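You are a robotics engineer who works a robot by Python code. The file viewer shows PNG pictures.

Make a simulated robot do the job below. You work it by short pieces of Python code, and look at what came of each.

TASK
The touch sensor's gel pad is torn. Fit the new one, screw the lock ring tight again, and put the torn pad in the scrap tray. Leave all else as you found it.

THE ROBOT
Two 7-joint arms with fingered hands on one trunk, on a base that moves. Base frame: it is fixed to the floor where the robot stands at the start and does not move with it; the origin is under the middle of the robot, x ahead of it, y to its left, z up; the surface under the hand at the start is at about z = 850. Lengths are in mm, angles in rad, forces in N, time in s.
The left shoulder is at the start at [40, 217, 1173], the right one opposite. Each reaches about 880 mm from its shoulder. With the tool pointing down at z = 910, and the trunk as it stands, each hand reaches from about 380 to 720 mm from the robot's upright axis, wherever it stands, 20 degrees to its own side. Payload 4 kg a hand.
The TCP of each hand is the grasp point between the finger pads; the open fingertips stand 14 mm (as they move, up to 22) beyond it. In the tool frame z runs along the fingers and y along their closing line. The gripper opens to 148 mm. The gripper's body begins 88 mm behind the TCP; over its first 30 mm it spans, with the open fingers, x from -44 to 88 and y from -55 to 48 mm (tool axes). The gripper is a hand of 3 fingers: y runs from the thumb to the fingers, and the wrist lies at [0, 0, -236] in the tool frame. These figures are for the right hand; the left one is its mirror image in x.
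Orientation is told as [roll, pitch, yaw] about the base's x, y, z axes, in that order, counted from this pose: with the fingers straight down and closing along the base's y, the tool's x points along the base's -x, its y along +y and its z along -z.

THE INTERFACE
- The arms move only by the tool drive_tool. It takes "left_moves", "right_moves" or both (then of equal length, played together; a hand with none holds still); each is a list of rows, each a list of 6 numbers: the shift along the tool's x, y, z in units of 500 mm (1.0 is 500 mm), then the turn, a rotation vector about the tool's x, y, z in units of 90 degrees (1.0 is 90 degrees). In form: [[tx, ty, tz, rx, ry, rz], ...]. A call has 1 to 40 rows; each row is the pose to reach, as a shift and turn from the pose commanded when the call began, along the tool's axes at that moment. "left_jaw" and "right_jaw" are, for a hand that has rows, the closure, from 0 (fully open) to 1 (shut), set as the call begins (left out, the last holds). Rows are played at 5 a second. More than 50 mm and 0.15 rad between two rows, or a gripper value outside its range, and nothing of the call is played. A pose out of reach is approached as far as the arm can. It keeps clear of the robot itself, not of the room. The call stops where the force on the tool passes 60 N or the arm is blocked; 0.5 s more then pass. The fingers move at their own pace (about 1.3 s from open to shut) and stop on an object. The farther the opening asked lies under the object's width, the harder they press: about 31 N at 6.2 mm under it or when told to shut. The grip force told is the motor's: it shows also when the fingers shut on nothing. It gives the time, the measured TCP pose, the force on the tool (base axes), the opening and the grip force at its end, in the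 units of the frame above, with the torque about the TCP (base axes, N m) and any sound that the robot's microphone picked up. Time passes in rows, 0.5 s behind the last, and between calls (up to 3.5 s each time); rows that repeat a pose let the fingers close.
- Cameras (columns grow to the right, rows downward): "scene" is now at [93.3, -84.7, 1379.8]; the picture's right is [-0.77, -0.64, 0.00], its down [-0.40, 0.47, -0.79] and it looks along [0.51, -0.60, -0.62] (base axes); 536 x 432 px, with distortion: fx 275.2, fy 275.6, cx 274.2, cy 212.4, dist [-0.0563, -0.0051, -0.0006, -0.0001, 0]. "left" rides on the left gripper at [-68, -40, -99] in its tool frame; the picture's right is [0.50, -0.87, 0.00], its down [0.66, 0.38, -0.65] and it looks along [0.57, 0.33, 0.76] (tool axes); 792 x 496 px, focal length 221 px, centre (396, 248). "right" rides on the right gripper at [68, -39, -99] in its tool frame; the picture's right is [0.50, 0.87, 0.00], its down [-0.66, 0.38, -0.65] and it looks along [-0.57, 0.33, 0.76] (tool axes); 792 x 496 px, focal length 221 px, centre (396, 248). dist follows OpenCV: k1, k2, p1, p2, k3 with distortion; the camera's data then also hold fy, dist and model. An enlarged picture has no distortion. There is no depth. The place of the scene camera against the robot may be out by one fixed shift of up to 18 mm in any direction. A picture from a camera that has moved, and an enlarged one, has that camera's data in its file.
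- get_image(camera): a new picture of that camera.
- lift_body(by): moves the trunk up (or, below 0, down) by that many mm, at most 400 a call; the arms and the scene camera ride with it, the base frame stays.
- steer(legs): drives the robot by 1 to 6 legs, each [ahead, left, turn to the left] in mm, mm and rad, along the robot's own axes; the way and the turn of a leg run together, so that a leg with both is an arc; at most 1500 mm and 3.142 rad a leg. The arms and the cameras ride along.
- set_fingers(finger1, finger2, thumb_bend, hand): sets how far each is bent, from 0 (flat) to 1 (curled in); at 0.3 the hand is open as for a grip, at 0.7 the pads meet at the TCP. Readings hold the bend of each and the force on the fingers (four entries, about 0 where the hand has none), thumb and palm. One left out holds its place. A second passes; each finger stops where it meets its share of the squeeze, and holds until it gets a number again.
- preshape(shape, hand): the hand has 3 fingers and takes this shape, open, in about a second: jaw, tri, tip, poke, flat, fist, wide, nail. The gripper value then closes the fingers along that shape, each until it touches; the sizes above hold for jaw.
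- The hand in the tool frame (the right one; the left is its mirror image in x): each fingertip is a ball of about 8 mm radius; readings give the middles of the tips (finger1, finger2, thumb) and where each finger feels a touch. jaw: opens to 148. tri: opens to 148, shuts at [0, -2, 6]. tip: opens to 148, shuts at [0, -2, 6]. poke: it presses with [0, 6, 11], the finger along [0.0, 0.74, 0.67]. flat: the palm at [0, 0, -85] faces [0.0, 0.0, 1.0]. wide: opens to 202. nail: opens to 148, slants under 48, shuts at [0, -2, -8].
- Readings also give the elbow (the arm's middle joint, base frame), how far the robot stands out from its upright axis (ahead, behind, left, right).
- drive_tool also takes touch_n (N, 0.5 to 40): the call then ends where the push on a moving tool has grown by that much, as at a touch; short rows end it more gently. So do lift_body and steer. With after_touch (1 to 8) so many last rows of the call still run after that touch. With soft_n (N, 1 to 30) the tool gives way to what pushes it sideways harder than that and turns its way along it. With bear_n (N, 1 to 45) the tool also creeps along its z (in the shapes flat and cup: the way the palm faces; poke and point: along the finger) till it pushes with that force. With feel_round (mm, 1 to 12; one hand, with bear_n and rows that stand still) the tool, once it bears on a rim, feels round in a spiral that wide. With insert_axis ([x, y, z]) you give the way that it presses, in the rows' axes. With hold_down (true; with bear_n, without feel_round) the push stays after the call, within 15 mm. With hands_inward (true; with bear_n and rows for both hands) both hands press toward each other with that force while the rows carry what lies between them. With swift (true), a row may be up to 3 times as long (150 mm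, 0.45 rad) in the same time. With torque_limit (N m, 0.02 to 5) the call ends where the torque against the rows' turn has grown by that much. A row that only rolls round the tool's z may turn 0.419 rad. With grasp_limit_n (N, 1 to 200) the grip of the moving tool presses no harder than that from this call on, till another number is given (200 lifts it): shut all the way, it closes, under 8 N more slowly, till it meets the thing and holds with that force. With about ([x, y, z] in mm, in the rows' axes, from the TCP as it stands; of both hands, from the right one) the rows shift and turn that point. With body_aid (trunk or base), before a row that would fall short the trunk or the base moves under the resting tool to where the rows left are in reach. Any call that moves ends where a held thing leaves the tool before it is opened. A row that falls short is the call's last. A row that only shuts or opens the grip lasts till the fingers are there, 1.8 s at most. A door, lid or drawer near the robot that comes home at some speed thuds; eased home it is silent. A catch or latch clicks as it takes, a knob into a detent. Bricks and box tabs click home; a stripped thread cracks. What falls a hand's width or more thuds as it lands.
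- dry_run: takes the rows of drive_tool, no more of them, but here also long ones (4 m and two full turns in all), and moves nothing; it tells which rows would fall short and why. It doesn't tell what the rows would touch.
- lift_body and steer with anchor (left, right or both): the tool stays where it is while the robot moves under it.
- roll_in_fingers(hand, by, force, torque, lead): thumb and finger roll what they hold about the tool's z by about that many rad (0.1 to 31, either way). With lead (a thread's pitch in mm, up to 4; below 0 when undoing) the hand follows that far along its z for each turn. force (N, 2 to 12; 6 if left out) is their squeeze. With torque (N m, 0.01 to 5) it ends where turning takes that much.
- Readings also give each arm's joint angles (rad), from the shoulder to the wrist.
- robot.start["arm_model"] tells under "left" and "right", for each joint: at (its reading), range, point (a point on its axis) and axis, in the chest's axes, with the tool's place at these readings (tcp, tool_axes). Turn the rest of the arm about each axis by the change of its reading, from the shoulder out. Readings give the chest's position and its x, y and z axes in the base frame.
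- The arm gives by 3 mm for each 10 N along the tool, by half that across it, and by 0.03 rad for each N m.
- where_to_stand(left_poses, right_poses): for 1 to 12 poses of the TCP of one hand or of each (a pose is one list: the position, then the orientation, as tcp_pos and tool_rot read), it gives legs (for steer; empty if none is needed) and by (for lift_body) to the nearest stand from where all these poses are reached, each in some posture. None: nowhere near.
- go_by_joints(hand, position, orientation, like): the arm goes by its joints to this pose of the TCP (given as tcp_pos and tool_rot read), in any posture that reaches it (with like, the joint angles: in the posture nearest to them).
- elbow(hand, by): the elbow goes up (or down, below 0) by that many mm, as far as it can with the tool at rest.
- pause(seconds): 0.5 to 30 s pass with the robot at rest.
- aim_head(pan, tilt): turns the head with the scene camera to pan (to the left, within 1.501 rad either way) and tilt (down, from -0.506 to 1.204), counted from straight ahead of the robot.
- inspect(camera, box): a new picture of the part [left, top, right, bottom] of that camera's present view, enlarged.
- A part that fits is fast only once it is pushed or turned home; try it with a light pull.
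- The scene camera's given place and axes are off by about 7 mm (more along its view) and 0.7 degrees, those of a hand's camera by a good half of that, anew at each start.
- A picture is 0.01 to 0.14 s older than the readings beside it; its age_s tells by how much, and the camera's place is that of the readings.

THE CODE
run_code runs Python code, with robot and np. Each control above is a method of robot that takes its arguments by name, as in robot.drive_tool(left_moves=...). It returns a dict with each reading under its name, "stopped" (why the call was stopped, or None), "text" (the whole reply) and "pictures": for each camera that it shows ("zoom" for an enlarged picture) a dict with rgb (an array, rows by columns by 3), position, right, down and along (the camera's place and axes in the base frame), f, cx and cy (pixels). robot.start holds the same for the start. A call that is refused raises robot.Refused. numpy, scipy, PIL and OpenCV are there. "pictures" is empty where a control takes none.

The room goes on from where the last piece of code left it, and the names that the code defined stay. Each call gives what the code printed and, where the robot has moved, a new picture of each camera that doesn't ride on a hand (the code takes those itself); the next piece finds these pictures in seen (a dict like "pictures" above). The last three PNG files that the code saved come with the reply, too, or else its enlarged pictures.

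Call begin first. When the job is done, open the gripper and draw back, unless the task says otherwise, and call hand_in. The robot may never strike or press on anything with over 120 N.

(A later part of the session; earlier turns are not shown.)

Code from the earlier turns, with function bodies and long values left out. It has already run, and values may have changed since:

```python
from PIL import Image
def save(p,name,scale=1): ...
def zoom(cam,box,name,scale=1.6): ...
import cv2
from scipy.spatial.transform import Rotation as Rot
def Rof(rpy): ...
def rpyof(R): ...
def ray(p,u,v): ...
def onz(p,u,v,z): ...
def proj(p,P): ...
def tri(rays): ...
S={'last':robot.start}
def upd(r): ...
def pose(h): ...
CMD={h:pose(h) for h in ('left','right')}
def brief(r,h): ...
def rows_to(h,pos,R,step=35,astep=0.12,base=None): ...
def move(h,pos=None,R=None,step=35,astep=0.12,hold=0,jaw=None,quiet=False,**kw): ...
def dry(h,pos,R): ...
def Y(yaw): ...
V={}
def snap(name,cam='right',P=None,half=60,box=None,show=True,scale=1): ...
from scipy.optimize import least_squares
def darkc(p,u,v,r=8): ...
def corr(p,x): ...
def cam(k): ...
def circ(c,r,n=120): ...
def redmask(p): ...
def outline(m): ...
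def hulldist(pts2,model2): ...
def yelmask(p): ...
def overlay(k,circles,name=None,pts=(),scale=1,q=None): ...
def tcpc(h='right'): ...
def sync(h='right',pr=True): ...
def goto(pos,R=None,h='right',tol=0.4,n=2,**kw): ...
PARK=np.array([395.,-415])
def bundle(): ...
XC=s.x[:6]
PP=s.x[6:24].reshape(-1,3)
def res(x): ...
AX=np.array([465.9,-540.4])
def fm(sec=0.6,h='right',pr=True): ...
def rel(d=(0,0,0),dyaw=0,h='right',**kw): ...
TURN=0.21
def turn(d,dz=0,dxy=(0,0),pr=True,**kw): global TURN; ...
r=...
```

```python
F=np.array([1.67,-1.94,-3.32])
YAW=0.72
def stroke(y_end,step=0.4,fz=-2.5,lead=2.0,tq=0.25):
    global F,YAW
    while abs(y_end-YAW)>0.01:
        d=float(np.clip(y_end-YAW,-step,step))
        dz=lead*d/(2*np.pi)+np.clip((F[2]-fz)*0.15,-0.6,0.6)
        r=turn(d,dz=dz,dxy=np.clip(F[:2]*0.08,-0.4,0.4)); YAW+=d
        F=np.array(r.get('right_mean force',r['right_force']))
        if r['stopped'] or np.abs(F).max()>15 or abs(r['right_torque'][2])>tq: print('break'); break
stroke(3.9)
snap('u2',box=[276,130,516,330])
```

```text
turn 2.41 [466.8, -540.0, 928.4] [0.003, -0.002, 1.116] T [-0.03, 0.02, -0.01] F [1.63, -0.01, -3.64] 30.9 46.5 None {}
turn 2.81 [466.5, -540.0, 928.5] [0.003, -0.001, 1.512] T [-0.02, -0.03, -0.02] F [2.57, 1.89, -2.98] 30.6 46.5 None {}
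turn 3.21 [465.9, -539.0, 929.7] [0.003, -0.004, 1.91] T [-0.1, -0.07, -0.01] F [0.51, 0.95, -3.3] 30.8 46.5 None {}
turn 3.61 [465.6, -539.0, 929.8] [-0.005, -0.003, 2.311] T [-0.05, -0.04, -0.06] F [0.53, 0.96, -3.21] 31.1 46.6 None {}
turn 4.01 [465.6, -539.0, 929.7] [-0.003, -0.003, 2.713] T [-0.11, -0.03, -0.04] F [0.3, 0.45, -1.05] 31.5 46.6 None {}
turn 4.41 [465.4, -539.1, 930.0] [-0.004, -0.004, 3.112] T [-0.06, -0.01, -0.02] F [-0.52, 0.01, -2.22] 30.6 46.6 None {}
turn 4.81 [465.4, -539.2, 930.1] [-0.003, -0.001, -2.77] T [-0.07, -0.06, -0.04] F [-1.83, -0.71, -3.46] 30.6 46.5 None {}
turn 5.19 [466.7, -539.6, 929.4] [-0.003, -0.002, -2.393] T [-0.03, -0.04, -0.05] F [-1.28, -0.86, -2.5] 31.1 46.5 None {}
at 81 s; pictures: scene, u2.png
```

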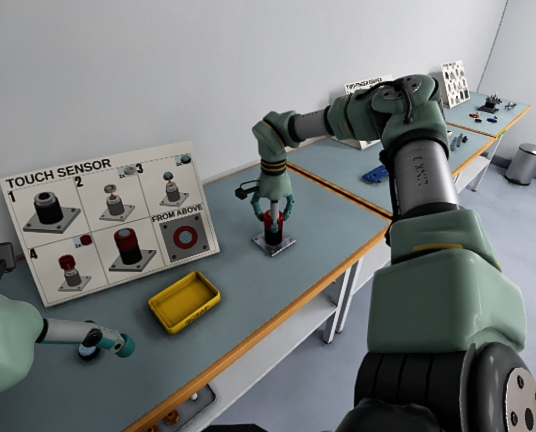

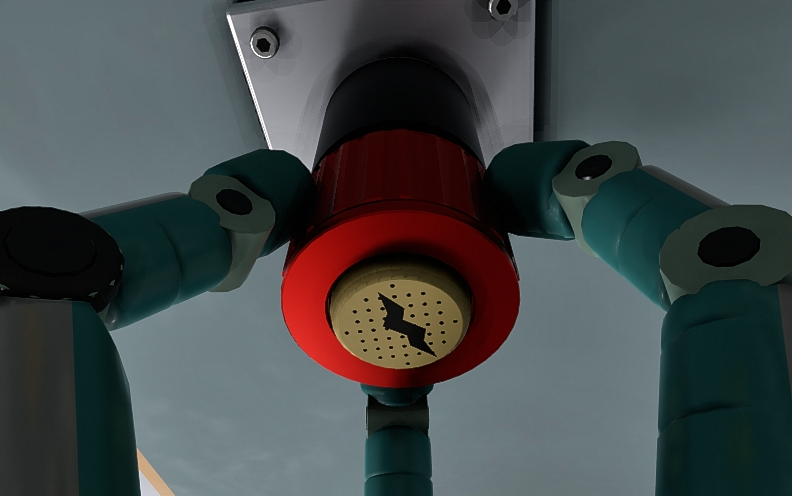

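```python
def regrip(y_to,grip=20,dz=0):
    global YAW,F
    move('right',jaw=0.5,hold=3,quiet=True)
    tot=y_to-YAW; n=int(np.ceil(abs(tot)/2.0))
    for i in range(n):
        r=rel([0,0,dz/n],dyaw=tot/n,astep=0.2,quiet=True)
        if r['stopped']: print(r['stopped']); raise SystemExit
    YAW=y_to
    r=move('right',jaw=1.0,hold=7,grasp_limit_n=grip,quiet=True)
    F,_=fm()
regrip(-1.3)
def stroke(y_end,step=0.4,fz=-2.5,lead=2.0,tq=0.25,free=True):
    global F,YAW
    nfree=0
    while abs(y_end-YAW)>0.01:
        d=float(np.clip(y_end-YAW,-step,step))
        dz=lead*d/(2*np.pi)+np.clip((F[2]-fz)*0.2,-0.6,0.6)
        r=turn(d,dz=dz,dxy=np.clip(F[:2]*0.08,-0.4,0.4)); YAW+=d
        F=np.array(r.get('right_mean force',r['right_force']))
        if r['stopped'] or np.abs(F).max()>15 or abs(r['right_torque'][2])>tq: print('break'); break
        nfree=nfree+1 if F[2]>-1.0 else 0
        if free and nfree>=4: print('free?'); break
stroke(3.9,fz=-3)
snap('u2',box=[276,130,516,330])
```

```text
F [-0.28  0.88 -0.47] T [0.02, 0.02, -0.06] tcp [466.5, -541.1, 929.8] [-0.001, 0.009, -1.307] open 47.4 grip 20.2 [17.0, 18.3, 0.0, 0.0, 18.6] [[25.7, 15.2, 5.5], [-26.1, 16.2, 5.1], [0.5, -31.9, 5.2]]
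turn 5.59 [466.2, -540.8, 930.0] [0.002, 0.007, -0.902] T [-0.03, -0.01, -0.06] F [-0.81, 1.77, -0.03] 20.4 47.4 None {}
turn 5.99 [465.2, -539.1, 929.3] [0.001, 0.007, -0.509] T [0.02, -0.02, -0.03] F [0.58, 2.11, -2.02] 19.8 47.8 None {}
turn 6.39 [464.8, -539.1, 929.4] [0.004, 0.006, -0.108] T [-0.02, 0.0, -0.04] F [-0.92, -0.21, -1.35] 19.9 47.7 None {}
turn 6.79 [465.9, -538.1, 930.8] [0.007, -0.002, 0.295] T [-0.02, 0.01, -0.05] F [-1.81, -0.59, -2.34] 20.5 48.2 None {}
turn 7.19 [465.5, -538.6, 930.9] [0.01, -0.001, 0.692] T [-0.02, 0.01, -0.05] F [-1.46, -1.11, -2.29] 20.6 48.2 None {}
turn 7.59 [464.4, -540.0, 930.7] [0.005, -0.004, 1.091] T [-0.05, 0.05, -0.03] F [-3.23, -3.0, -2.32] 19.7 48.2 None {}
turn 7.99 [465.4, -541.9, 930.5] [0.005, -0.008, 1.494] T [-0.03, 0.07, -0.03] F [-1.86, -1.86, -4.52] 20.3 48.1 None {}
turn 8.39 [465.7, -542.4, 930.6] [0.007, -0.004, 1.891] T [-0.04, 0.0, -0.04] F [-0.53, -1.58, -4.77] 20.0 48.1 None {}
turn 8.79 [464.6, -541.8, 929.9] [0.001, -0.003, 2.292] T [-0.04, 0.0, -0.01] F [-0.27, -3.91, -3.34] 19.9 48.1 None {}
turn 9.19 [465.1, -541.7, 930.0] [0.001, -0.001, 2.689] T [-0.03, -0.01, -0.07] F [0.52, -4.05, -2.93] 20.1 48.3 None {}
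turn 9.59 [467.1, -541.5, 931.0] [0.0, 0.003, 3.09] T [-0.05, 0.02, -0.01] F [1.11, -2.58, -3.82] 20.0 48.3 None {}
turn 9.99 [467.2, -541.3, 931.2] [-0.002, 0.0, -2.791] T [-0.07, 0.0, -0.04] F [2.15, -1.64, -3.77] 20.4 48.1 None {}
turn 10.39 [467.6, -541.1, 930.4] [0.0, 0.0, -2.391] T [-0.08, -0.03, -0.04] F [3.16, -0.95, -3.52] 20.1 48.1 None {}
at 109 s; pictures: scene, u2.png
```

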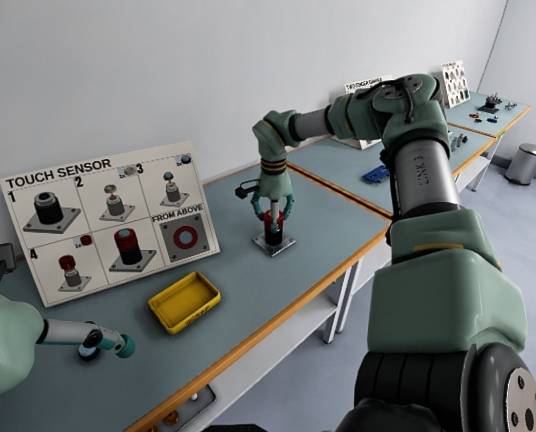

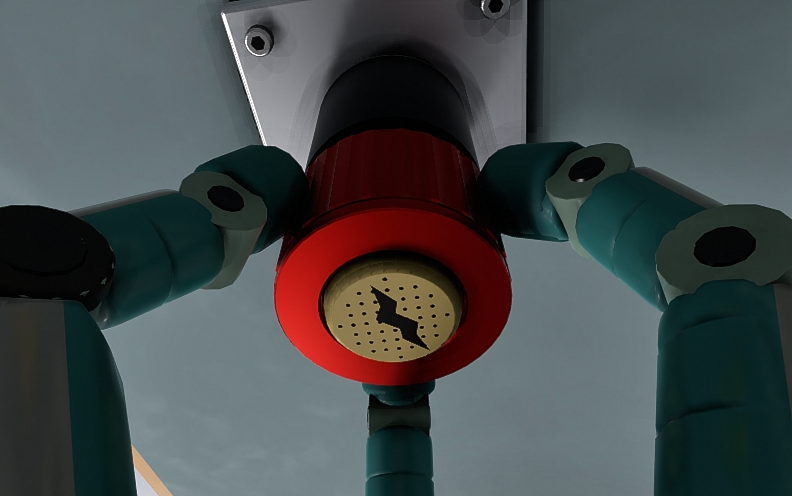

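```python
def locate(show=False,pr=True):
    """true TCP (sensor frame) from the plate's screws"""
    p0=robot.get_image(camera='right')['pictures']['right']; q0=corr(p0,XC)
    t,R=tcpc(); O=[]; tiles=[]
    for i in range(4):
        u,v=proj(q0,PP[i])
        if not(40<u<752 and 25<v<471): continue
        p=robot.inspect(camera='right',box=[int(u-66),int(max(0,v-41)),int(u+66),int(max(0,v-41))+82])['pictures']['zoom']; q=corr(p,XC)
        uv=proj(q,PP[i]); rad=q['f']*1.9/((PP[i]-q['position'])@q['along'])
        g=p['rgb'].astype(float).mean(2); W=int(rad*3.5)
        u0,v0=int(uv[0]),int(uv[1])
        if not(W<u0<792-W and W<v0<496-W): continue
        w=g[v0-W:v0+W+1,u0-W:u0+W+1]; best=None
        m=(w<max(22,w.min()+14)).astype(np.uint8); n,lab,st,ce=cv2.connectedComponentsWithStats(m,connectivity=4)
        for l in range(1,n):
            x,y,ww,hh,a=st[l]
            if x==0 or y==0 or x+ww>=m.shape[1] or y+hh>=m.shape[0]: continue
            ar=a/(np.pi*rad*rad)
            if 0.35<ar<1.6 and a/(ww*hh)>0.6 and np.hypot(*(ce[l]-W))<2.2*rad:
                if best is None or np.hypot(*(ce[l]-W))<np.hypot(*(best-W)): best=ce[l]
        tile=np.ascontiguousarray(p['rgb'][v0-W:v0+W+1,u0-W:u0+W+1]).copy()
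        if best is not None:
            O.append((q,PP[i],best+[u0-W,v0-W])); cv2.drawMarker(tile,tuple(int(b) for b in best),(0,255,0),cv2.MARKER_CROSS,8,1)
        tiles.append(cv2.resize(tile,(200,200)))
    if show and tiles: Image.fromarray(np.hstack(tiles)).save('loc.png')
    if not O: print('no screws'); return t,R,np.zeros(3)
    def res(x):
        return np.r_[np.concatenate([(proj(q,P-x)-uv)/3 for q,P,uv in O]),x[2]/0.5,x[:2]/3]
    d=least_squares(res,np.zeros(3)).x
    if pr: print('screws',len(O),'cam tcp',t,'corr',d,'true',t+d,'rpy',rpyof(R)*1000)
    return t+d,R,d
move('right',jaw=0.5,hold=3,quiet=True)
locate()
for i in range(3):
    rel(dyaw=-5.2/3,astep=0.2,quiet=True); locate(show=True)
YAW=-1.3
print(CMD['right'][0],rpyof(CMD['right'][1]))
```

```text
screws 3 cam tcp [ 466.65 -539.77  931.87] corr [ 0.2  -1.11 -0.06] true [ 466.85 -540.88  931.81] rpy [   -2.19     0.8  -2391.2 ]
screws 2 cam tcp [ 465.16 -540.43  932.96] corr [-0.33 -0.52  0.01] true [ 464.83 -540.95  932.97] rpy [  -0.53   -9.84 2160.81]
screws 3 cam tcp [ 466.19 -540.77  933.03] corr [-1.15  0.23 -0.19] true [ 465.04 -540.55  932.84] rpy [  5.09  -1.74 427.65]
screws 2 cam tcp [ 465.32 -539.6   932.61] corr [-0.   -0.79 -0.03] true [ 465.32 -540.39  932.59] rpy [    2.54     8.8  -1306.41]
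[ 464.94 -541.03  932.56] [ 0.    0.   -1.31]
at 118 s; pictures: scene, loc.png
```

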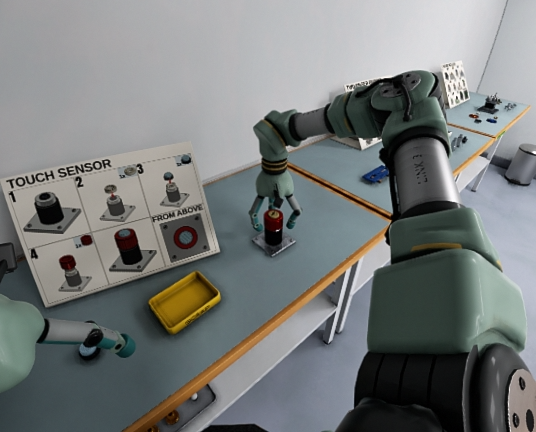

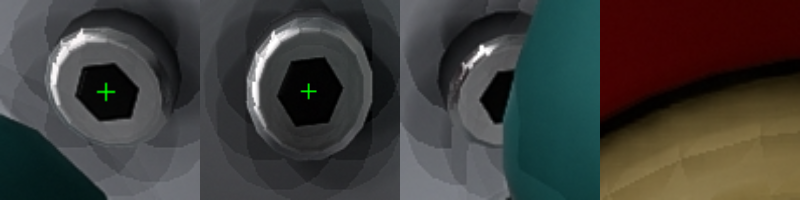

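```python
def trim(d=(0,0,0),w=(0,0,0),h='right'):
    """physically shift/tilt (base axes) but keep the bookkeeping pose"""
    p,R=CMD[h]
    r=move(h,p+np.array(d,float),Rot.from_rotvec(w).as_matrix()@R,quiet=True); CMD[h]=(p,R); return r
def tilt(R): 
    z=-R[:,2]; return np.array([-z[1],z[0],0.])   # rotation vector (base) of the tilt
trim(w=[-0.006,-0.0012,0])
rel([0.6,0.1,0],quiet=True)
t,R,d=locate(); print(tilt(R)*1000)
r=move('right',jaw=1.0,hold=7,grasp_limit_n=20,quiet=True); F,_=fm()
stroke(3.9,fz=-3)
snap('u2',box=[276,130,516,330])
```

```text
screws 2 cam tcp [ 465.5  -540.36  931.94] corr [ 0.55 -0.57  0.07] true [ 466.05 -540.92  932.  ] rpy [   -2.71    -1.98 -1306.3 ]
[-2.63  2.1   0.  ]
F [-1.78 -1.14 -0.14] T [-0.02, -0.02, -0.01] tcp [465.6, -540.7, 932.2] [-0.003, -0.001, -1.308] open 46.0 grip 20.2 [16.7, 17.9, 0.0, 0.1, 19.0] [[27.5, 15.3, 5.2], [-27.3, 15.3, 6.4], [-0.2, -30.3, 6.4]]
turn 10.79 [466.0, -541.1, 932.5] [-0.002, 0.002, -0.907] T [-0.03, -0.02, -0.05] F [-1.09, -0.69, -0.03] 19.8 45.8 None {}
turn 11.19 [465.3, -540.8, 932.5] [0.0, 0.003, -0.508] T [-0.02, -0.07, 0.0] F [-0.6, -0.49, -2.47] 20.0 45.8 None {}
turn 11.59 [465.4, -540.6, 932.8] [-0.001, 0.0, -0.107] T [-0.02, -0.02, -0.01] F [0.83, -1.49, -5.07] 20.1 45.9 None {}
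turn 11.99 [465.7, -540.6, 932.8] [0.003, -0.004, 0.296] T [0.02, -0.03, -0.03] F [1.74, -0.64, -3.83] 20.2 45.8 None {}
turn 12.39 [466.3, -539.9, 931.0] [0.003, -0.003, 0.697] T [0.02, -0.01, -0.03] F [1.5, -0.63, -2.92] 19.9 45.8 None {}
turn 12.79 [466.3, -539.7, 931.2] [-0.003, -0.002, 1.094] T [0.04, 0.02, -0.06] F [2.15, 1.66, -3.04] 20.2 45.8 None {}
turn 13.19 [467.1, -540.1, 933.4] [-0.002, 0.0, 1.494] T [0.03, 0.02, -0.02] F [2.85, 1.88, -3.02] 19.7 45.8 None {}
turn 13.59 [466.9, -539.8, 933.5] [-0.002, 0.001, 1.889] T [0.03, -0.01, -0.04] F [1.77, 2.23, -2.61] 19.7 45.8 None {}
turn 13.99 [466.8, -539.6, 933.6] [0.001, -0.002, 2.298] T [0.05, 0.03, 0.0] F [-0.41, 2.75, -2.45] 19.7 45.8 None {}
turn 14.39 [465.3, -539.6, 933.4] [0.003, -0.007, 2.697] T [0.01, -0.01, -0.04] F [-0.6, 3.25, -2.9] 19.9 45.8 None {}
turn 14.79 [464.9, -539.7, 933.5] [0.002, -0.002, 3.095] T [0.02, 0.04, -0.05] F [-1.31, 3.34, -2.54] 19.9 45.8 None {}
turn 15.19 [465.1, -539.3, 933.6] [0.001, -0.002, -2.787] T [-0.02, 0.06, 0.01] F [-1.62, 2.43, -2.1] 20.1 45.9 None {}
turn 15.59 [465.1, -539.4, 933.6] [-0.004, -0.007, -2.391] T [-0.07, 0.0, -0.04] F [-3.61, 0.61, -1.55] 20.3 46.0 None {}
at 139 s; pictures: scene, u2.png
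```

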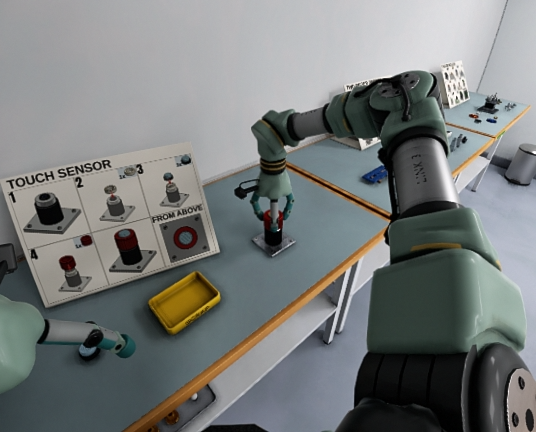

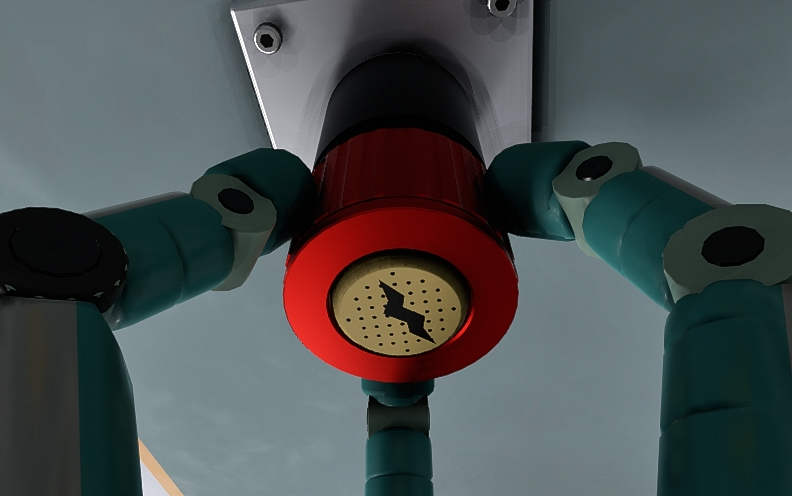

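```python
def backcentre(y_to=-1.3,z=None):
    global YAW
    move('right',jaw=0.5,hold=3,quiet=True)
    tot=y_to-YAW; n=int(np.ceil(abs(tot)/2.7))
    for i in range(n):
        r=rel(dyaw=tot/n,astep=0.2,quiet=True)
        if r['stopped']: print(r['stopped']); raise SystemExit
    YAW=y_to
    t,R,d=locate()
    e=np.r_[AX-t[:2],0 if z is None else z-t[2]]
    if np.linalg.norm(e)>0.35:
        rel(e,quiet=True); t,R,d=locate()
    print('tilt',tilt(R)*1000)
backcentre(z=933.3)
r=move('right',jaw=1.0,hold=7,grasp_limit_n=20,quiet=True); F,_=fm()
stroke(3.9,fz=-3,lead=1.6)
snap('u2',box=[276,130,516,330])
```

```text
screws 3 cam tcp [ 464.23 -539.36  936.19] corr [ 1.86 -0.3  -0.08] true [ 466.1  -539.67  936.11] rpy [   -2.14     0.51 -1303.8 ]
screws 2 cam tcp [ 465.96 -542.13  933.99] corr [-0.14  1.5  -0.14] true [ 465.82 -540.63  933.85] rpy [   -1.12    -0.44 -1303.76]
tilt [-0.73  0.97  0.  ]
F [-0.23 -0.42 -0.03] T [0.01, 0.03, 0.02] tcp [466.4, -541.1, 931.3] [-0.003, 0.001, -1.301] open 46.9 grip 20.2 [16.6, 16.8, 0.1, 0.0, 17.0] [[26.9, 16.0, 5.4], [-26.4, 15.8, 4.9], [-0.1, -29.8, 4.4]]
turn 15.99 [466.5, -541.0, 931.6] [-0.005, -0.002, -0.909] T [-0.02, -0.02, -0.04] F [-0.12, -1.32, 0.02] 19.8 46.8 None {}
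turn 16.39 [466.7, -540.8, 932.8] [-0.004, 0.001, -0.507] T [-0.01, -0.01, -0.04] F [0.41, -1.97, -2.62] 19.8 46.6 None {}
turn 16.79 [467.1, -540.8, 932.9] [-0.002, 0.001, -0.105] T [-0.06, -0.04, -0.05] F [1.91, -2.94, -2.5] 19.7 47.1 None {}
turn 17.19 [466.9, -541.1, 932.2] [-0.002, 0.004, 0.29] T [-0.03, -0.03, -0.06] F [0.32, -0.84, -2.97] 19.9 46.9 None {}
turn 17.59 [467.0, -540.7, 932.3] [0.001, 0.002, 0.694] T [-0.03, -0.04, -0.02] F [2.46, -1.6, -3.3] 20.2 46.9 None {}
turn 17.99 [467.3, -540.7, 932.5] [0.0, -0.003, 1.091] T [0.0, -0.05, -0.07] F [2.49, 0.45, -3.91] 20.8 46.6 None {}
turn 18.39 [467.1, -539.9, 933.1] [-0.002, -0.004, 1.493] T [-0.01, 0.01, -0.04] F [1.64, 1.57, -3.15] 20.3 46.4 None {}
turn 18.79 [466.9, -539.4, 933.2] [0.0, -0.002, 1.899] T [0.05, 0.01, -0.07] F [0.87, 3.39, -3.32] 20.0 46.6 None {}
turn 19.19 [466.8, -539.7, 933.7] [-0.002, -0.004, 2.294] T [0.01, -0.03, -0.02] F [-0.05, 3.51, -3.11] 19.8 46.6 None {}
turn 19.59 [466.1, -539.1, 933.0] [-0.001, -0.002, 2.692] T [0.01, 0.02, -0.04] F [0.02, 3.82, -4.23] 19.6 46.5 None {}
turn 19.99 [465.8, -538.9, 933.0] [-0.005, -0.005, 3.092] T [0.01, 0.02, -0.04] F [-1.14, 2.5, -2.63] 19.7 46.5 None {}
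turn 20.39 [466.0, -539.7, 933.0] [-0.002, -0.005, -2.792] T [0.05, -0.02, -0.06] F [-3.34, 2.64, -2.01] 19.5 46.5 None {}
turn 20.79 [465.6, -540.1, 933.2] [-0.004, -0.002, -2.386] T [0.0, -0.04, 0.0] F [-2.42, 2.55, -2.46] 20.1 46.5 None {}
at 169 s; pictures: scene, u2.png
```

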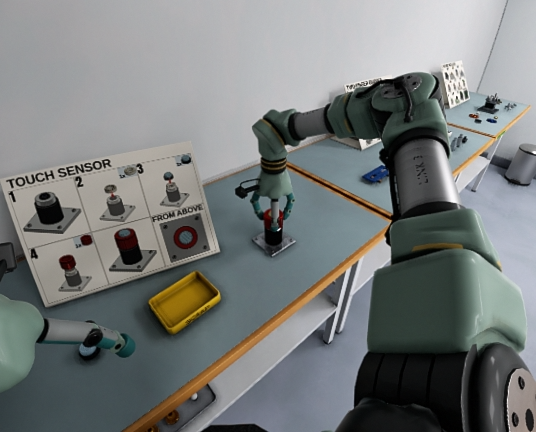

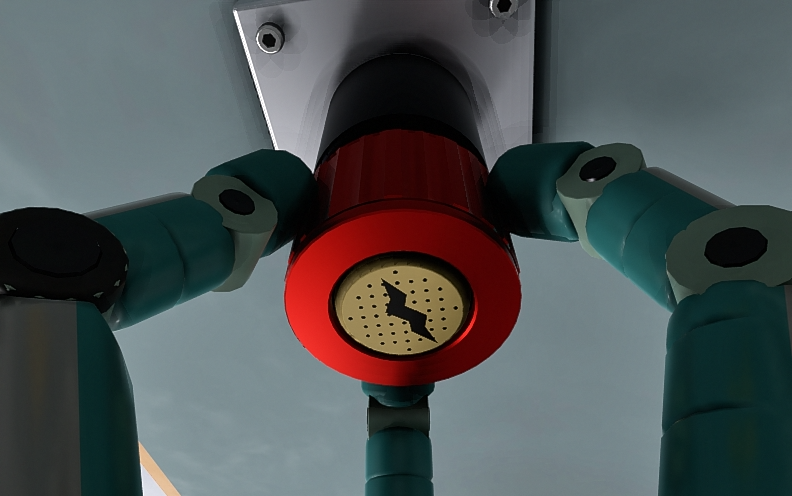

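```python
backcentre(z=934.5)
r=move('right',jaw=1.0,hold=7,grasp_limit_n=20,quiet=True); F,_=fm()
stroke(3.9,fz=-3,lead=1.6)
snap('u2',box=[276,130,516,330])
snap('t2','scene',box=[235,180,315,262],scale=1.6)
```

```text
screws 3 cam tcp [ 466.91 -539.63  935.58] corr [ 0.07 -0.47 -0.13] true [ 466.98 -540.1   935.45] rpy [   -2.08    -2.24 -1305.67]
screws 3 cam tcp [ 466.15 -539.99  935.68] corr [-0.22 -0.19 -0.18] true [ 465.93 -540.18  935.5 ] rpy [   -3.52    -3.11 -1306.36]
tilt [-3.92  2.58  0.  ]
F [ 0.59 -1.27 -0.53] T [-0.02, 0.0, 0.01] tcp [465.5, -540.6, 932.7] [-0.004, -0.001, -1.305] open 47.1 grip 20.1 [17.0, 18.2, 0.1, 0.0, 17.4] [[26.6, 16.5, 4.3], [-26.0, 15.2, 6.1], [0.2, -30.3, 5.4]]
turn 21.19 [465.6, -540.6, 932.9] [-0.001, 0.0, -0.905] T [-0.04, -0.06, -0.05] F [2.96, -2.13, 0.3] 20.2 47.1 None {}
turn 21.59 [465.9, -540.7, 933.1] [0.001, 0.0, -0.504] T [-0.02, -0.06, -0.04] F [3.34, -1.11, -0.37] 19.7 47.1 None {}
turn 21.99 [466.6, -541.0, 934.1] [-0.001, -0.006, -0.104] T [0.03, -0.03, -0.04] F [2.73, 0.96, -1.37] 19.9 47.1 None {}
turn 22.39 [466.6, -540.6, 934.3] [0.001, -0.001, 0.298] T [0.03, -0.07, -0.03] F [3.48, -0.06, -2.57] 20.4 47.0 None {}
turn 22.79 [467.6, -541.0, 935.0] [0.0, -0.004, 0.695] T [-0.02, -0.01, -0.02] F [2.84, 1.03, -2.34] 20.4 47.0 None {}
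turn 23.19 [466.9, -540.9, 934.0] [0.001, -0.003, 1.095] T [0.01, 0.0, -0.07] F [2.36, 1.32, -1.86] 19.9 47.0 None {}
turn 23.59 [467.0, -540.8, 934.1] [0.003, -0.004, 1.495] T [0.01, -0.01, -0.07] F [-0.11, 3.14, -2.64] 19.9 47.0 None {}
turn 23.99 [466.6, -540.6, 934.3] [0.002, -0.005, 1.894] T [0.03, 0.04, -0.04] F [0.21, 2.79, -3.17] 19.6 47.0 None {}
turn 24.39 [466.4, -540.4, 934.3] [0.002, -0.006, 2.291] T [0.02, 0.05, -0.03] F [-1.84, 2.14, -2.48] 20.6 47.0 None {}
turn 24.79 [465.3, -539.8, 934.6] [0.005, 0.001, 2.694] T [-0.02, 0.06, -0.06] F [-2.14, 1.95, -2.45] 20.1 47.1 None {}
turn 25.19 [467.6, -540.1, 936.3] [0.002, 0.0, 3.098] T [-0.02, -0.01, 0.01] F [-1.29, 0.1, -1.07] 19.8 47.2 None {}
turn 25.59 [467.4, -540.1, 938.0] [-0.002, -0.001, -2.786] T [-0.03, -0.02, -0.01] F [-0.48, -0.01, -0.44] 19.4 47.2 None {}
turn 25.99 [465.2, -540.1, 937.4] [0.001, 0.0, -2.388] T [-0.02, -0.02, 0.01] F [-0.09, 0.56, -0.67] 19.5 47.2 None {}
at 198 s; pictures: scene, u2.png, t2.png
```

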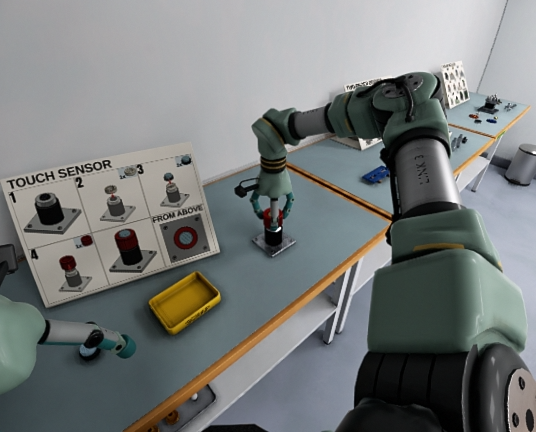

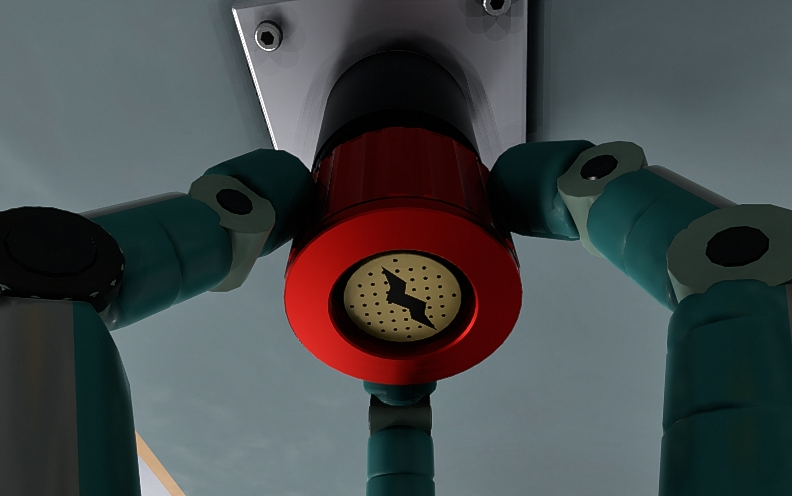

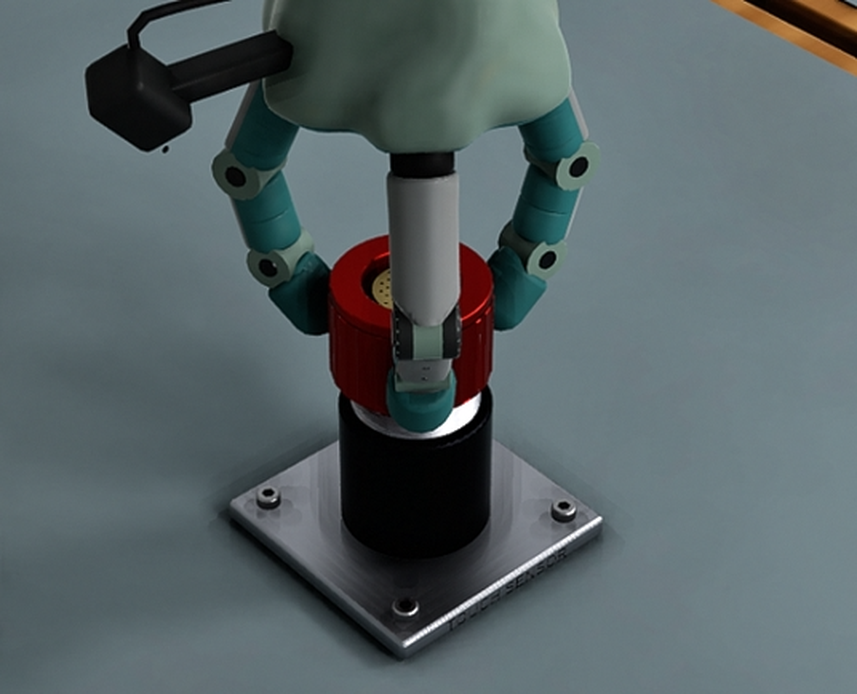

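```python
t,R,d=locate(); print(tilt(R)*1000); FREE=(t.copy(),CMD['right'])
print(CMD['right'][0])
for i in range(4):
    r=rel([0,0,4],step=1,hold=2,quiet=True,touch_n=4)
    print(r['right_tcp_pos'],r.get('right_mean force'),r['stopped'])
    if r['stopped']: break
locate()
snap('u2',box=[276,130,516,330])
snap('t2','scene',box=[235,180,315,262],scale=1.6)
```

```text
screws 2 cam tcp [ 466.82 -540.1   938.46] corr [-0.79  0.45  0.01] true [ 466.02 -539.64  938.47] rpy [    3.4     -0.27 -2389.02]
[-2.67 -2.13  0.  ]
[ 465.97 -539.56  938.86]
[466.9, -539.7, 942.3] [-0.02, -0.1, -0.83] None
[466.2, -539.7, 947.1] [0.11, -0.43, -0.76] None
[467.1, -538.9, 950.6] [0.41, -0.05, -0.51] None
[467.3, -540.0, 954.9] [0.59, -0.22, -0.72] None
screws 2 cam tcp [ 466.66 -539.44  954.03] corr [ 0.33 -1.04  0.03] true [ 466.99 -540.48  954.06] rpy [    0.85     0.23 -2390.58]
at 204 s; pictures: scene, u2.png, t2.png
```

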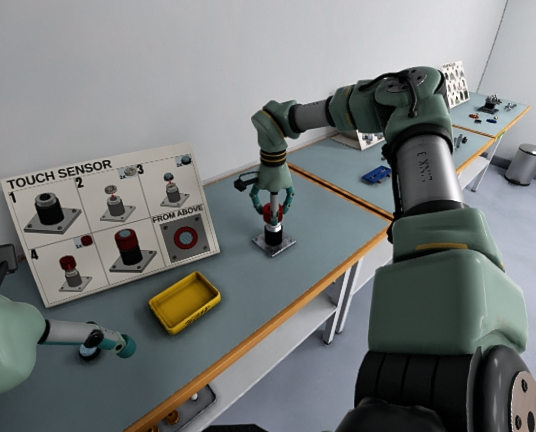

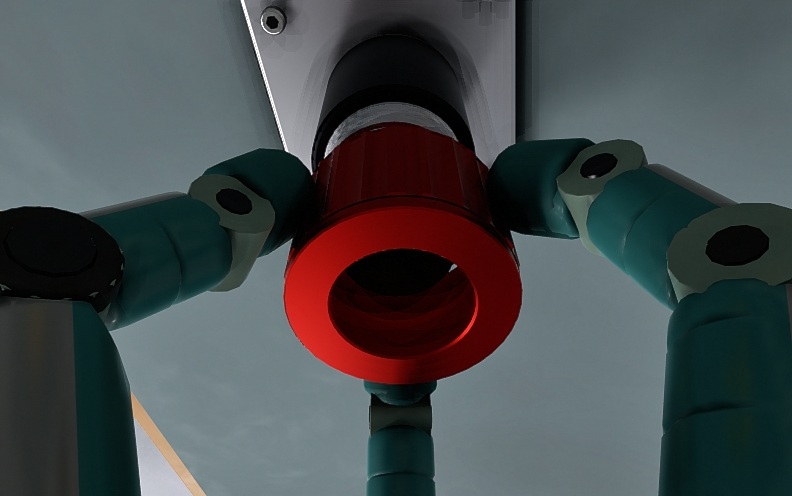

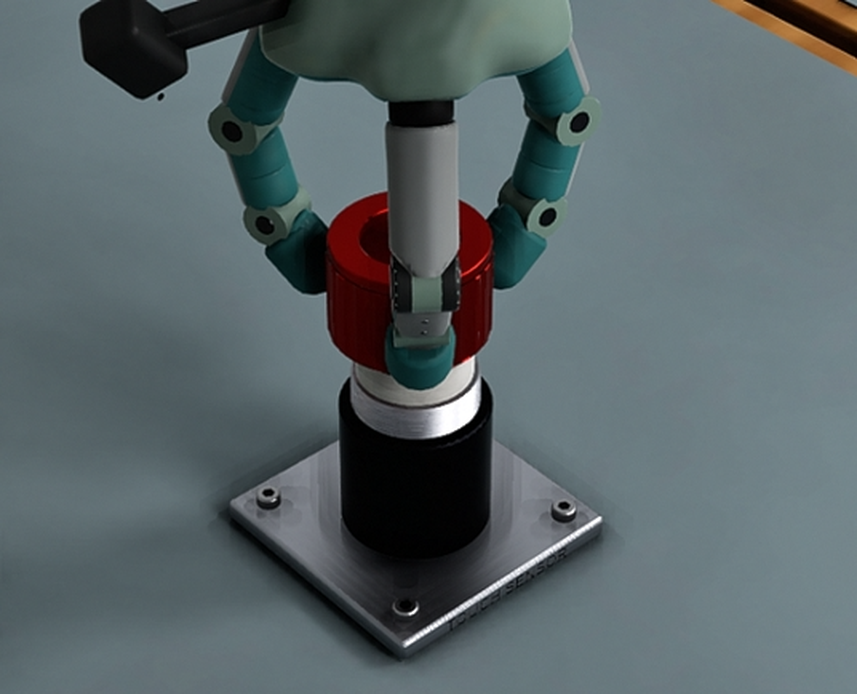

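```python
for i in range(4):
    r=rel([0,0,8],step=2,hold=2,quiet=True,touch_n=4)
    print(r['right_tcp_pos'],r.get('right_mean force'),r['stopped'])
    if r['stopped']: break
locate()
snap('u3',box=[276,110,516,310])
snap('t2','scene',box=[235,170,315,262],scale=1.6)
```

```text
[467.7, -540.3, 963.0] [-0.2, -0.28, -0.38] None
[466.5, -539.2, 970.5] [-0.27, 0.06, -0.71] None
[466.4, -540.1, 979.4] [0.0, -0.01, -0.57] None
[466.8, -539.7, 987.1] [0.23, 0.06, -0.6] None
screws 3 cam tcp [ 467.2  -539.73  986.84] corr [-1.06 -0.42  0.05] true [ 466.14 -540.15  986.89] rpy [    2.25     0.83 -2389.32]
at 211 s; pictures: scene, u3.png, t2.png
```

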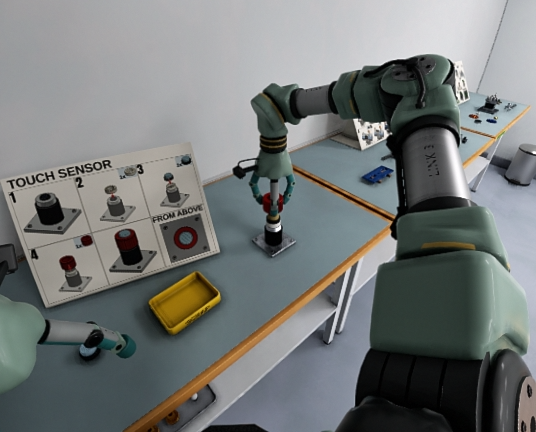

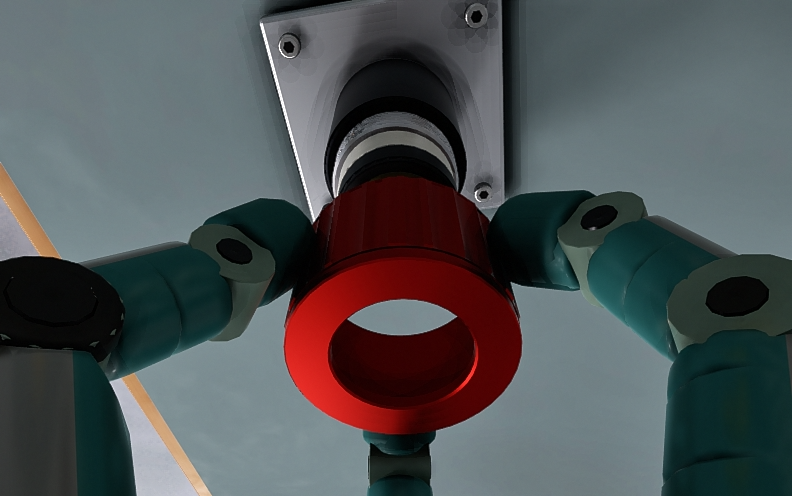

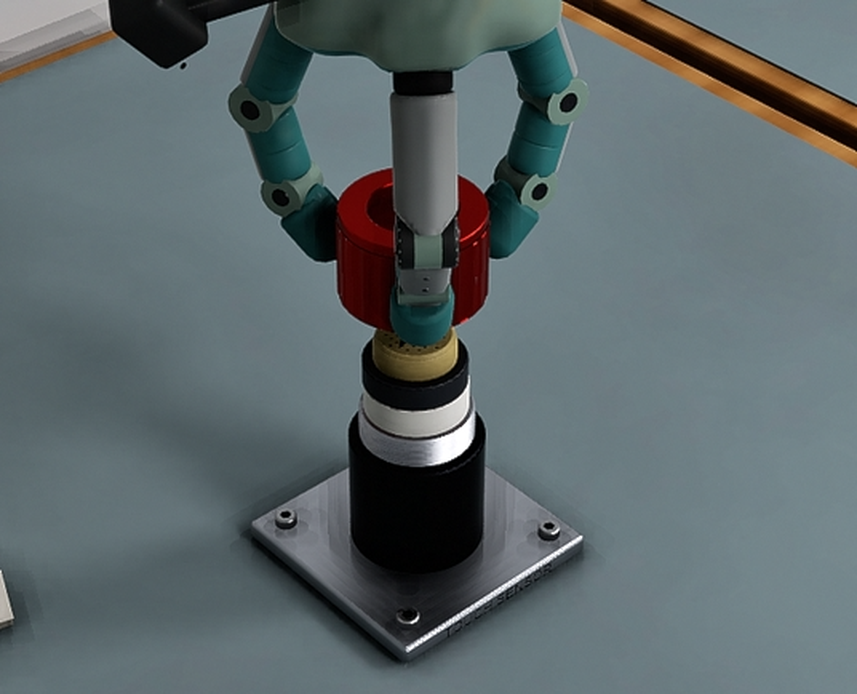

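```python
OVER=CMD['right']
move('right',[*PARK,990],step=25,quiet=True)
move('right',[*PARK,885],step=20,quiet=True); fm()
r=move('right',[*PARK,864],step=1.0,touch_n=2.5); 
fm()
snap('u3',box=[276,110,516,310])
```

```text
F [-0.19  0.17 -0.82] T [-0.01, 0.01, 0.02] tcp [395.3, -414.1, 884.4] [0.001, -0.002, -2.388] open 47.2 grip 19.9 [20.0, 17.0, 0.0, 0.1, 18.9] [[26.8, 15.8, 4.6], [-25.7, 14.3, 5.5], [0.2, -30.3, 5.4]]
t 219.3 stopped: stopped in row 21 (right hand): the force on the tool changed by as much as was asked; the commanded pose now lies on the row's line, as far along as the tool got | tcp_pos=[395.7, -415.9, 868.8] tool_rot=[-0.001, -0.002, -2.39] force=[0.0, 0.1, 0.3] torque=[-0.02, 0.02, 0.01] opening=47.2 finger_force=20.7 finger forces=[19.3, 17.2, 0.0, 0.0, 19.0, 0.0] joint angles=[-0.909, 2.026, 0.442, 1.986, -1.829, 1.166, -1.948]
   extra {'right_touch': [[22.6, 13.4, 5.3], [-21.9, 13.5, 6.1], [1.2, -25.2, 4.8]], "right joints allow a turn about the tool's z of": [4.887, -1.047], 'stopped in row 21 (right hand)': "the force on the tool changed by as much as was asked; the commanded pose now lies on the row's line, as far along as the tool got"}
F [-0.22 -0.24  0.04] T [-0.02, 0.04, -0.02] tcp [395.6, -415.8, 868.9] [-0.001, -0.002, -2.388] open 47.2 grip 19.7 [19.3, 17.3, 0.0, 0.0, 18.8] [[26.8, 15.8, 4.6], [-25.7, 14.3, 5.5], [0.2, -30.3, 5.4]]
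at 220 s; pictures: scene, u3.png
```

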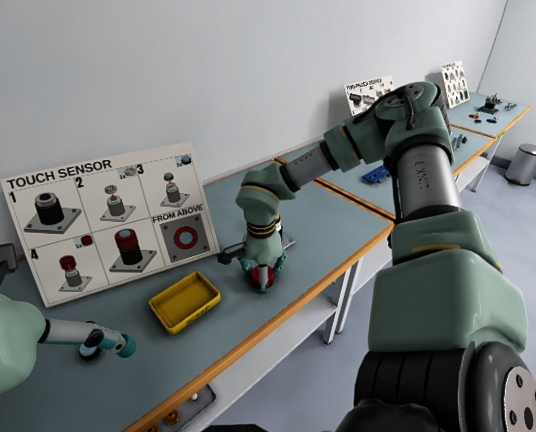

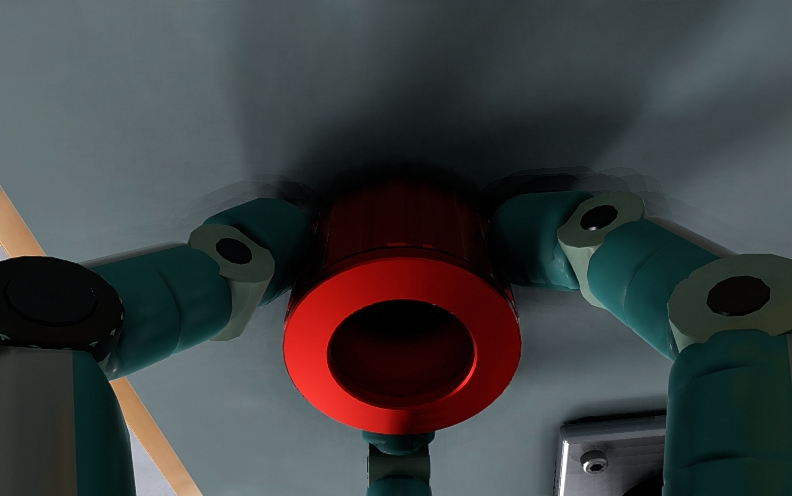

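```python
CMD['right']=(np.array([*PARK,868.9]),OVER[1])
def move(h,pos=None,R=None,step=35,astep=0.12,hold=0,jaw=None,quiet=False,**kw):
    p0,Rc=CMD[h]
    pos=p0 if pos is None else np.array(pos,float)
    if R is None: R=Rc
    rows=rows_to(h,pos,R,step,astep); rows+= [rows[-1]]*hold
    assert len(rows)<=40,len(rows)
    a={h+'_moves':[[float(x) for x in row] for row in rows]}
    if jaw is not None: a[h+'_jaw']=float(jaw)
    r=upd(robot.drive_tool(**a,**kw))
    pm,Rm=pose(h)
    if r['stopped'] and "lies on the row's line" in r['stopped']:
        d=pos-p0; w=Rot.from_matrix(Rc.T@R).as_rotvec()
        if np.linalg.norm(w)<0.02 and np.linalg.norm(d)>0: s=np.clip((pm-p0)@d/(d@d),0,1)
        else: s=np.clip(Rot.from_matrix(Rc.T@Rm).as_rotvec()@w/(w@w),0,1)
        CMD[h]=(p0+s*d,Rc@Rot.from_rotvec(s*w).as_matrix())
    elif r['stopped'] or 'bear_n' in kw or 'soft_n' in kw or np.linalg.norm(pm-pos)>6:
        CMD[h]=(pm,Rm); print('  (resynced)',r['stopped'])
    else: CMD[h]=(pos,R)
    if not quiet: brief(r,h)
    return r
RINGPARK=CMD['right']
move('right',jaw=0.48,hold=4,quiet=True)
move('right',[*PARK,920],step=12,quiet=True)
snap('rp',box=[276,110,516,310],show=False)
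move('right',[*PARK,995],quiet=True)
move('right',[*AX,995],Y(2.4),quiet=True)
move('right',[*AX,975],Y(2.4),quiet=True)
t,R,d=locate(); snap('p0',P=[*AX,925],half=55); V['p0']['d']=d
snap('t2','scene',box=[248,205,298,255],scale=1.6); 
```

```text
screws 3 cam tcp [ 464.62 -541.01  974.46] corr [ 1.62 -0.51 -0.03] true [ 466.24 -541.52  974.43] rpy [   2.45    2.07 2406.8 ]
at 228 s; pictures: scene, p0.png, t2.png
```

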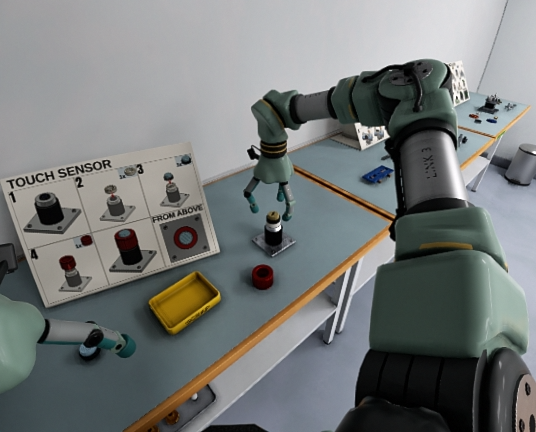

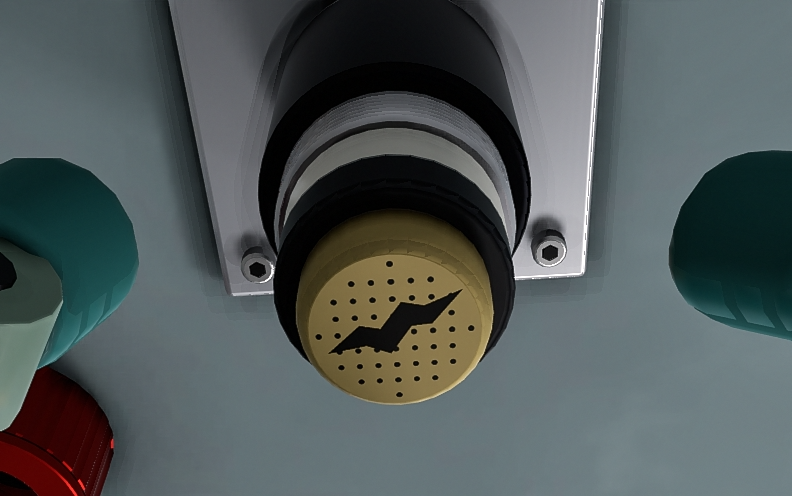

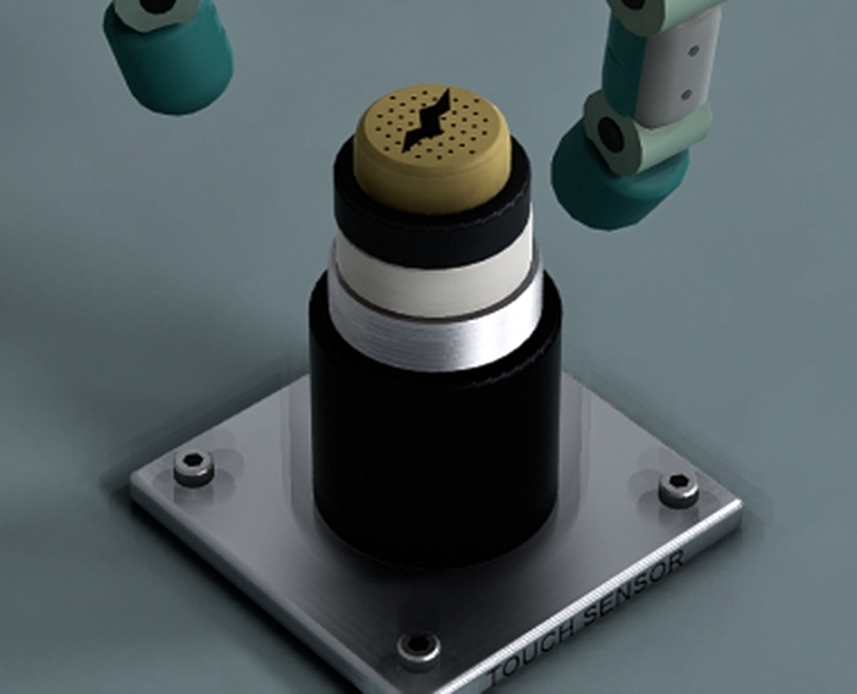

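```python
def cam(k):
    q=corr(V[k],XC) if V[k].get('tool') is not None else dict(V[k])
    if 'd' in V[k]: q['position']=q['position']+V[k]['d']
    return q
# scene view: shift by the screws
V['sA']=V['t2']; uv={2:(193,461),1:(418,647),0:(679,482)}
def fitscene(p,uv,scale=1.6):
    def res(x):
        q=dict(p); q['position']=np.array(p['position'])+x
        return np.r_[np.concatenate([proj(q,PP[i])-((np.array(u)+0.5)/scale-0.5) for i,u in uv.items()]),x/30]
    s=least_squares(res,np.zeros(3)); print(s.x,s.fun); return s.x
DS=fitscene(V['sA'],uv); V['sA']['d']=DS
q=cam('sA')
def sc(u,v): return ((u+.5)/1.6-.5,(v+.5)/1.6-.5)
def front_z(q,u,v,r,c=AX):
    o,dv=ray(q,u,v); a=dv[:2]@dv[:2]; b=2*dv[:2]@(o[:2]-c); cc=(o[:2]-c)@(o[:2]-c)-r*r
    s=(-b-np.sqrt(b*b-4*a*cc))/(2*a); return o[2]+s*dv[2]
def side_r(q,u,v,c=AX):
    o,dv=ray(q,u,v); n=np.array([-dv[1],dv[0]]); n/=np.linalg.norm(n); return n@(c-o[:2])
for n,l,rr in [('gel',(353,160),(511,150)),('rim',(334,200),(531,190)),('led',(336,250),(533,235)),('thr',(329,295),(543,280)),('body',(311,400),(561,400))]:
    print(n,side_r(q,*sc(*l)),side_r(q,*sc(*rr)))
for n,u,r_ in [('gel bottom',(433,213),15),('rim top',(433,226),18.8),('rim bottom',(433,268),18.8),('led bottom',(435,317),18.8),('thr bottom',(436,370),20.5)]:
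    print(n,front_z(q,*sc(*u),r_))
q=cam('p0')
for n,u,r_ in [('gel bottom',(393,210),15),('rim top',(393,181),18.8),('rim bottom',(393,155),18.8),('led bottom',(393,128),18.8),('thr bottom',(393,91),20.5)]:
    print(n,front_z(q,*u,r_))
for n,l,rr in [('gel',(296,300),(493,300)),('rim',(274,275),(515,275))]:
    print(n,side_r(q,*l),side_r(q,*rr))
print(onz(q,462,290,947.5),onz(q,328,354,947.5))
```

```text
[  6.84 -21.01  17.83] [ 0.52 -1.22 -0.46  0.52 -0.03  0.65  0.23 -0.7   0.59]
gel -15.860041485251443 14.205795259172344
rim -19.63713945946856 18.154355607526572
led -19.456467458628435 18.712383485014737
thr -21.012070479710655 20.84146060723375
body -25.091462257726352 24.985745979380386
gel bottom 940.0694243629237
rim top 940.0691466140436
rim bottom 929.7644391874105
led bottom 917.5158878444126
thr bottom 905.4994526306402
gel bottom 936.4913822930434
rim top 934.9438742830833
rim bottom 925.5622800427468
led bottom 914.8015037657275
thr bottom 902.8695409325437
gel 15.585905179090025 -14.870451857671258
rim 19.455325661981156 -18.813344557114316
[ 471.58 -551.23  947.5 ] [ 465.25 -529.53  947.5 ]
at 228 s; pictures: none, as the robot has not moved
```

```python
move('right',jaw=0.58,hold=2,quiet=True)
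move('right',[*AX,955],step=10,quiet=True)
move('right',[*AX,938.8],step=3,quiet=True,touch_n=3)
t,R,d=locate(show=False); print(tilt(R)*1000, S['last']['right_tcp_pos'])
e=np.r_[AX-t[:2],0]
if np.linalg.norm(e)>0.4:
    rel(e,quiet=True); t,R,d=locate(); print(tilt(R)*1000, S['last']['right_tcp_pos'])
print(CMD['right'][0])
snap('p1',box=[296,150,496,310],show=False); V['p1']['d']=d
overlay('p1',[([*AX,935.5],19),([*AX,925.5],19),([*AX,914.8],19),([*AX,946],15)],scale=1.3)
snap('t2','scene',box=[248,195,298,245],scale=1.6); 
```

```text
screws 3 cam tcp [ 465.65 -540.98  939.11] corr [ 0.23  0.82 -0.17] true [ 465.88 -540.16  938.94] rpy [   2.74    3.01 2407.99]
[-4.05 -0.4   0.  ] [465.8, -539.8, 938.4]
[ 465.9 -540.4  938.8]
at 232 s; pictures: scene, p1_o.png, t2.png
```

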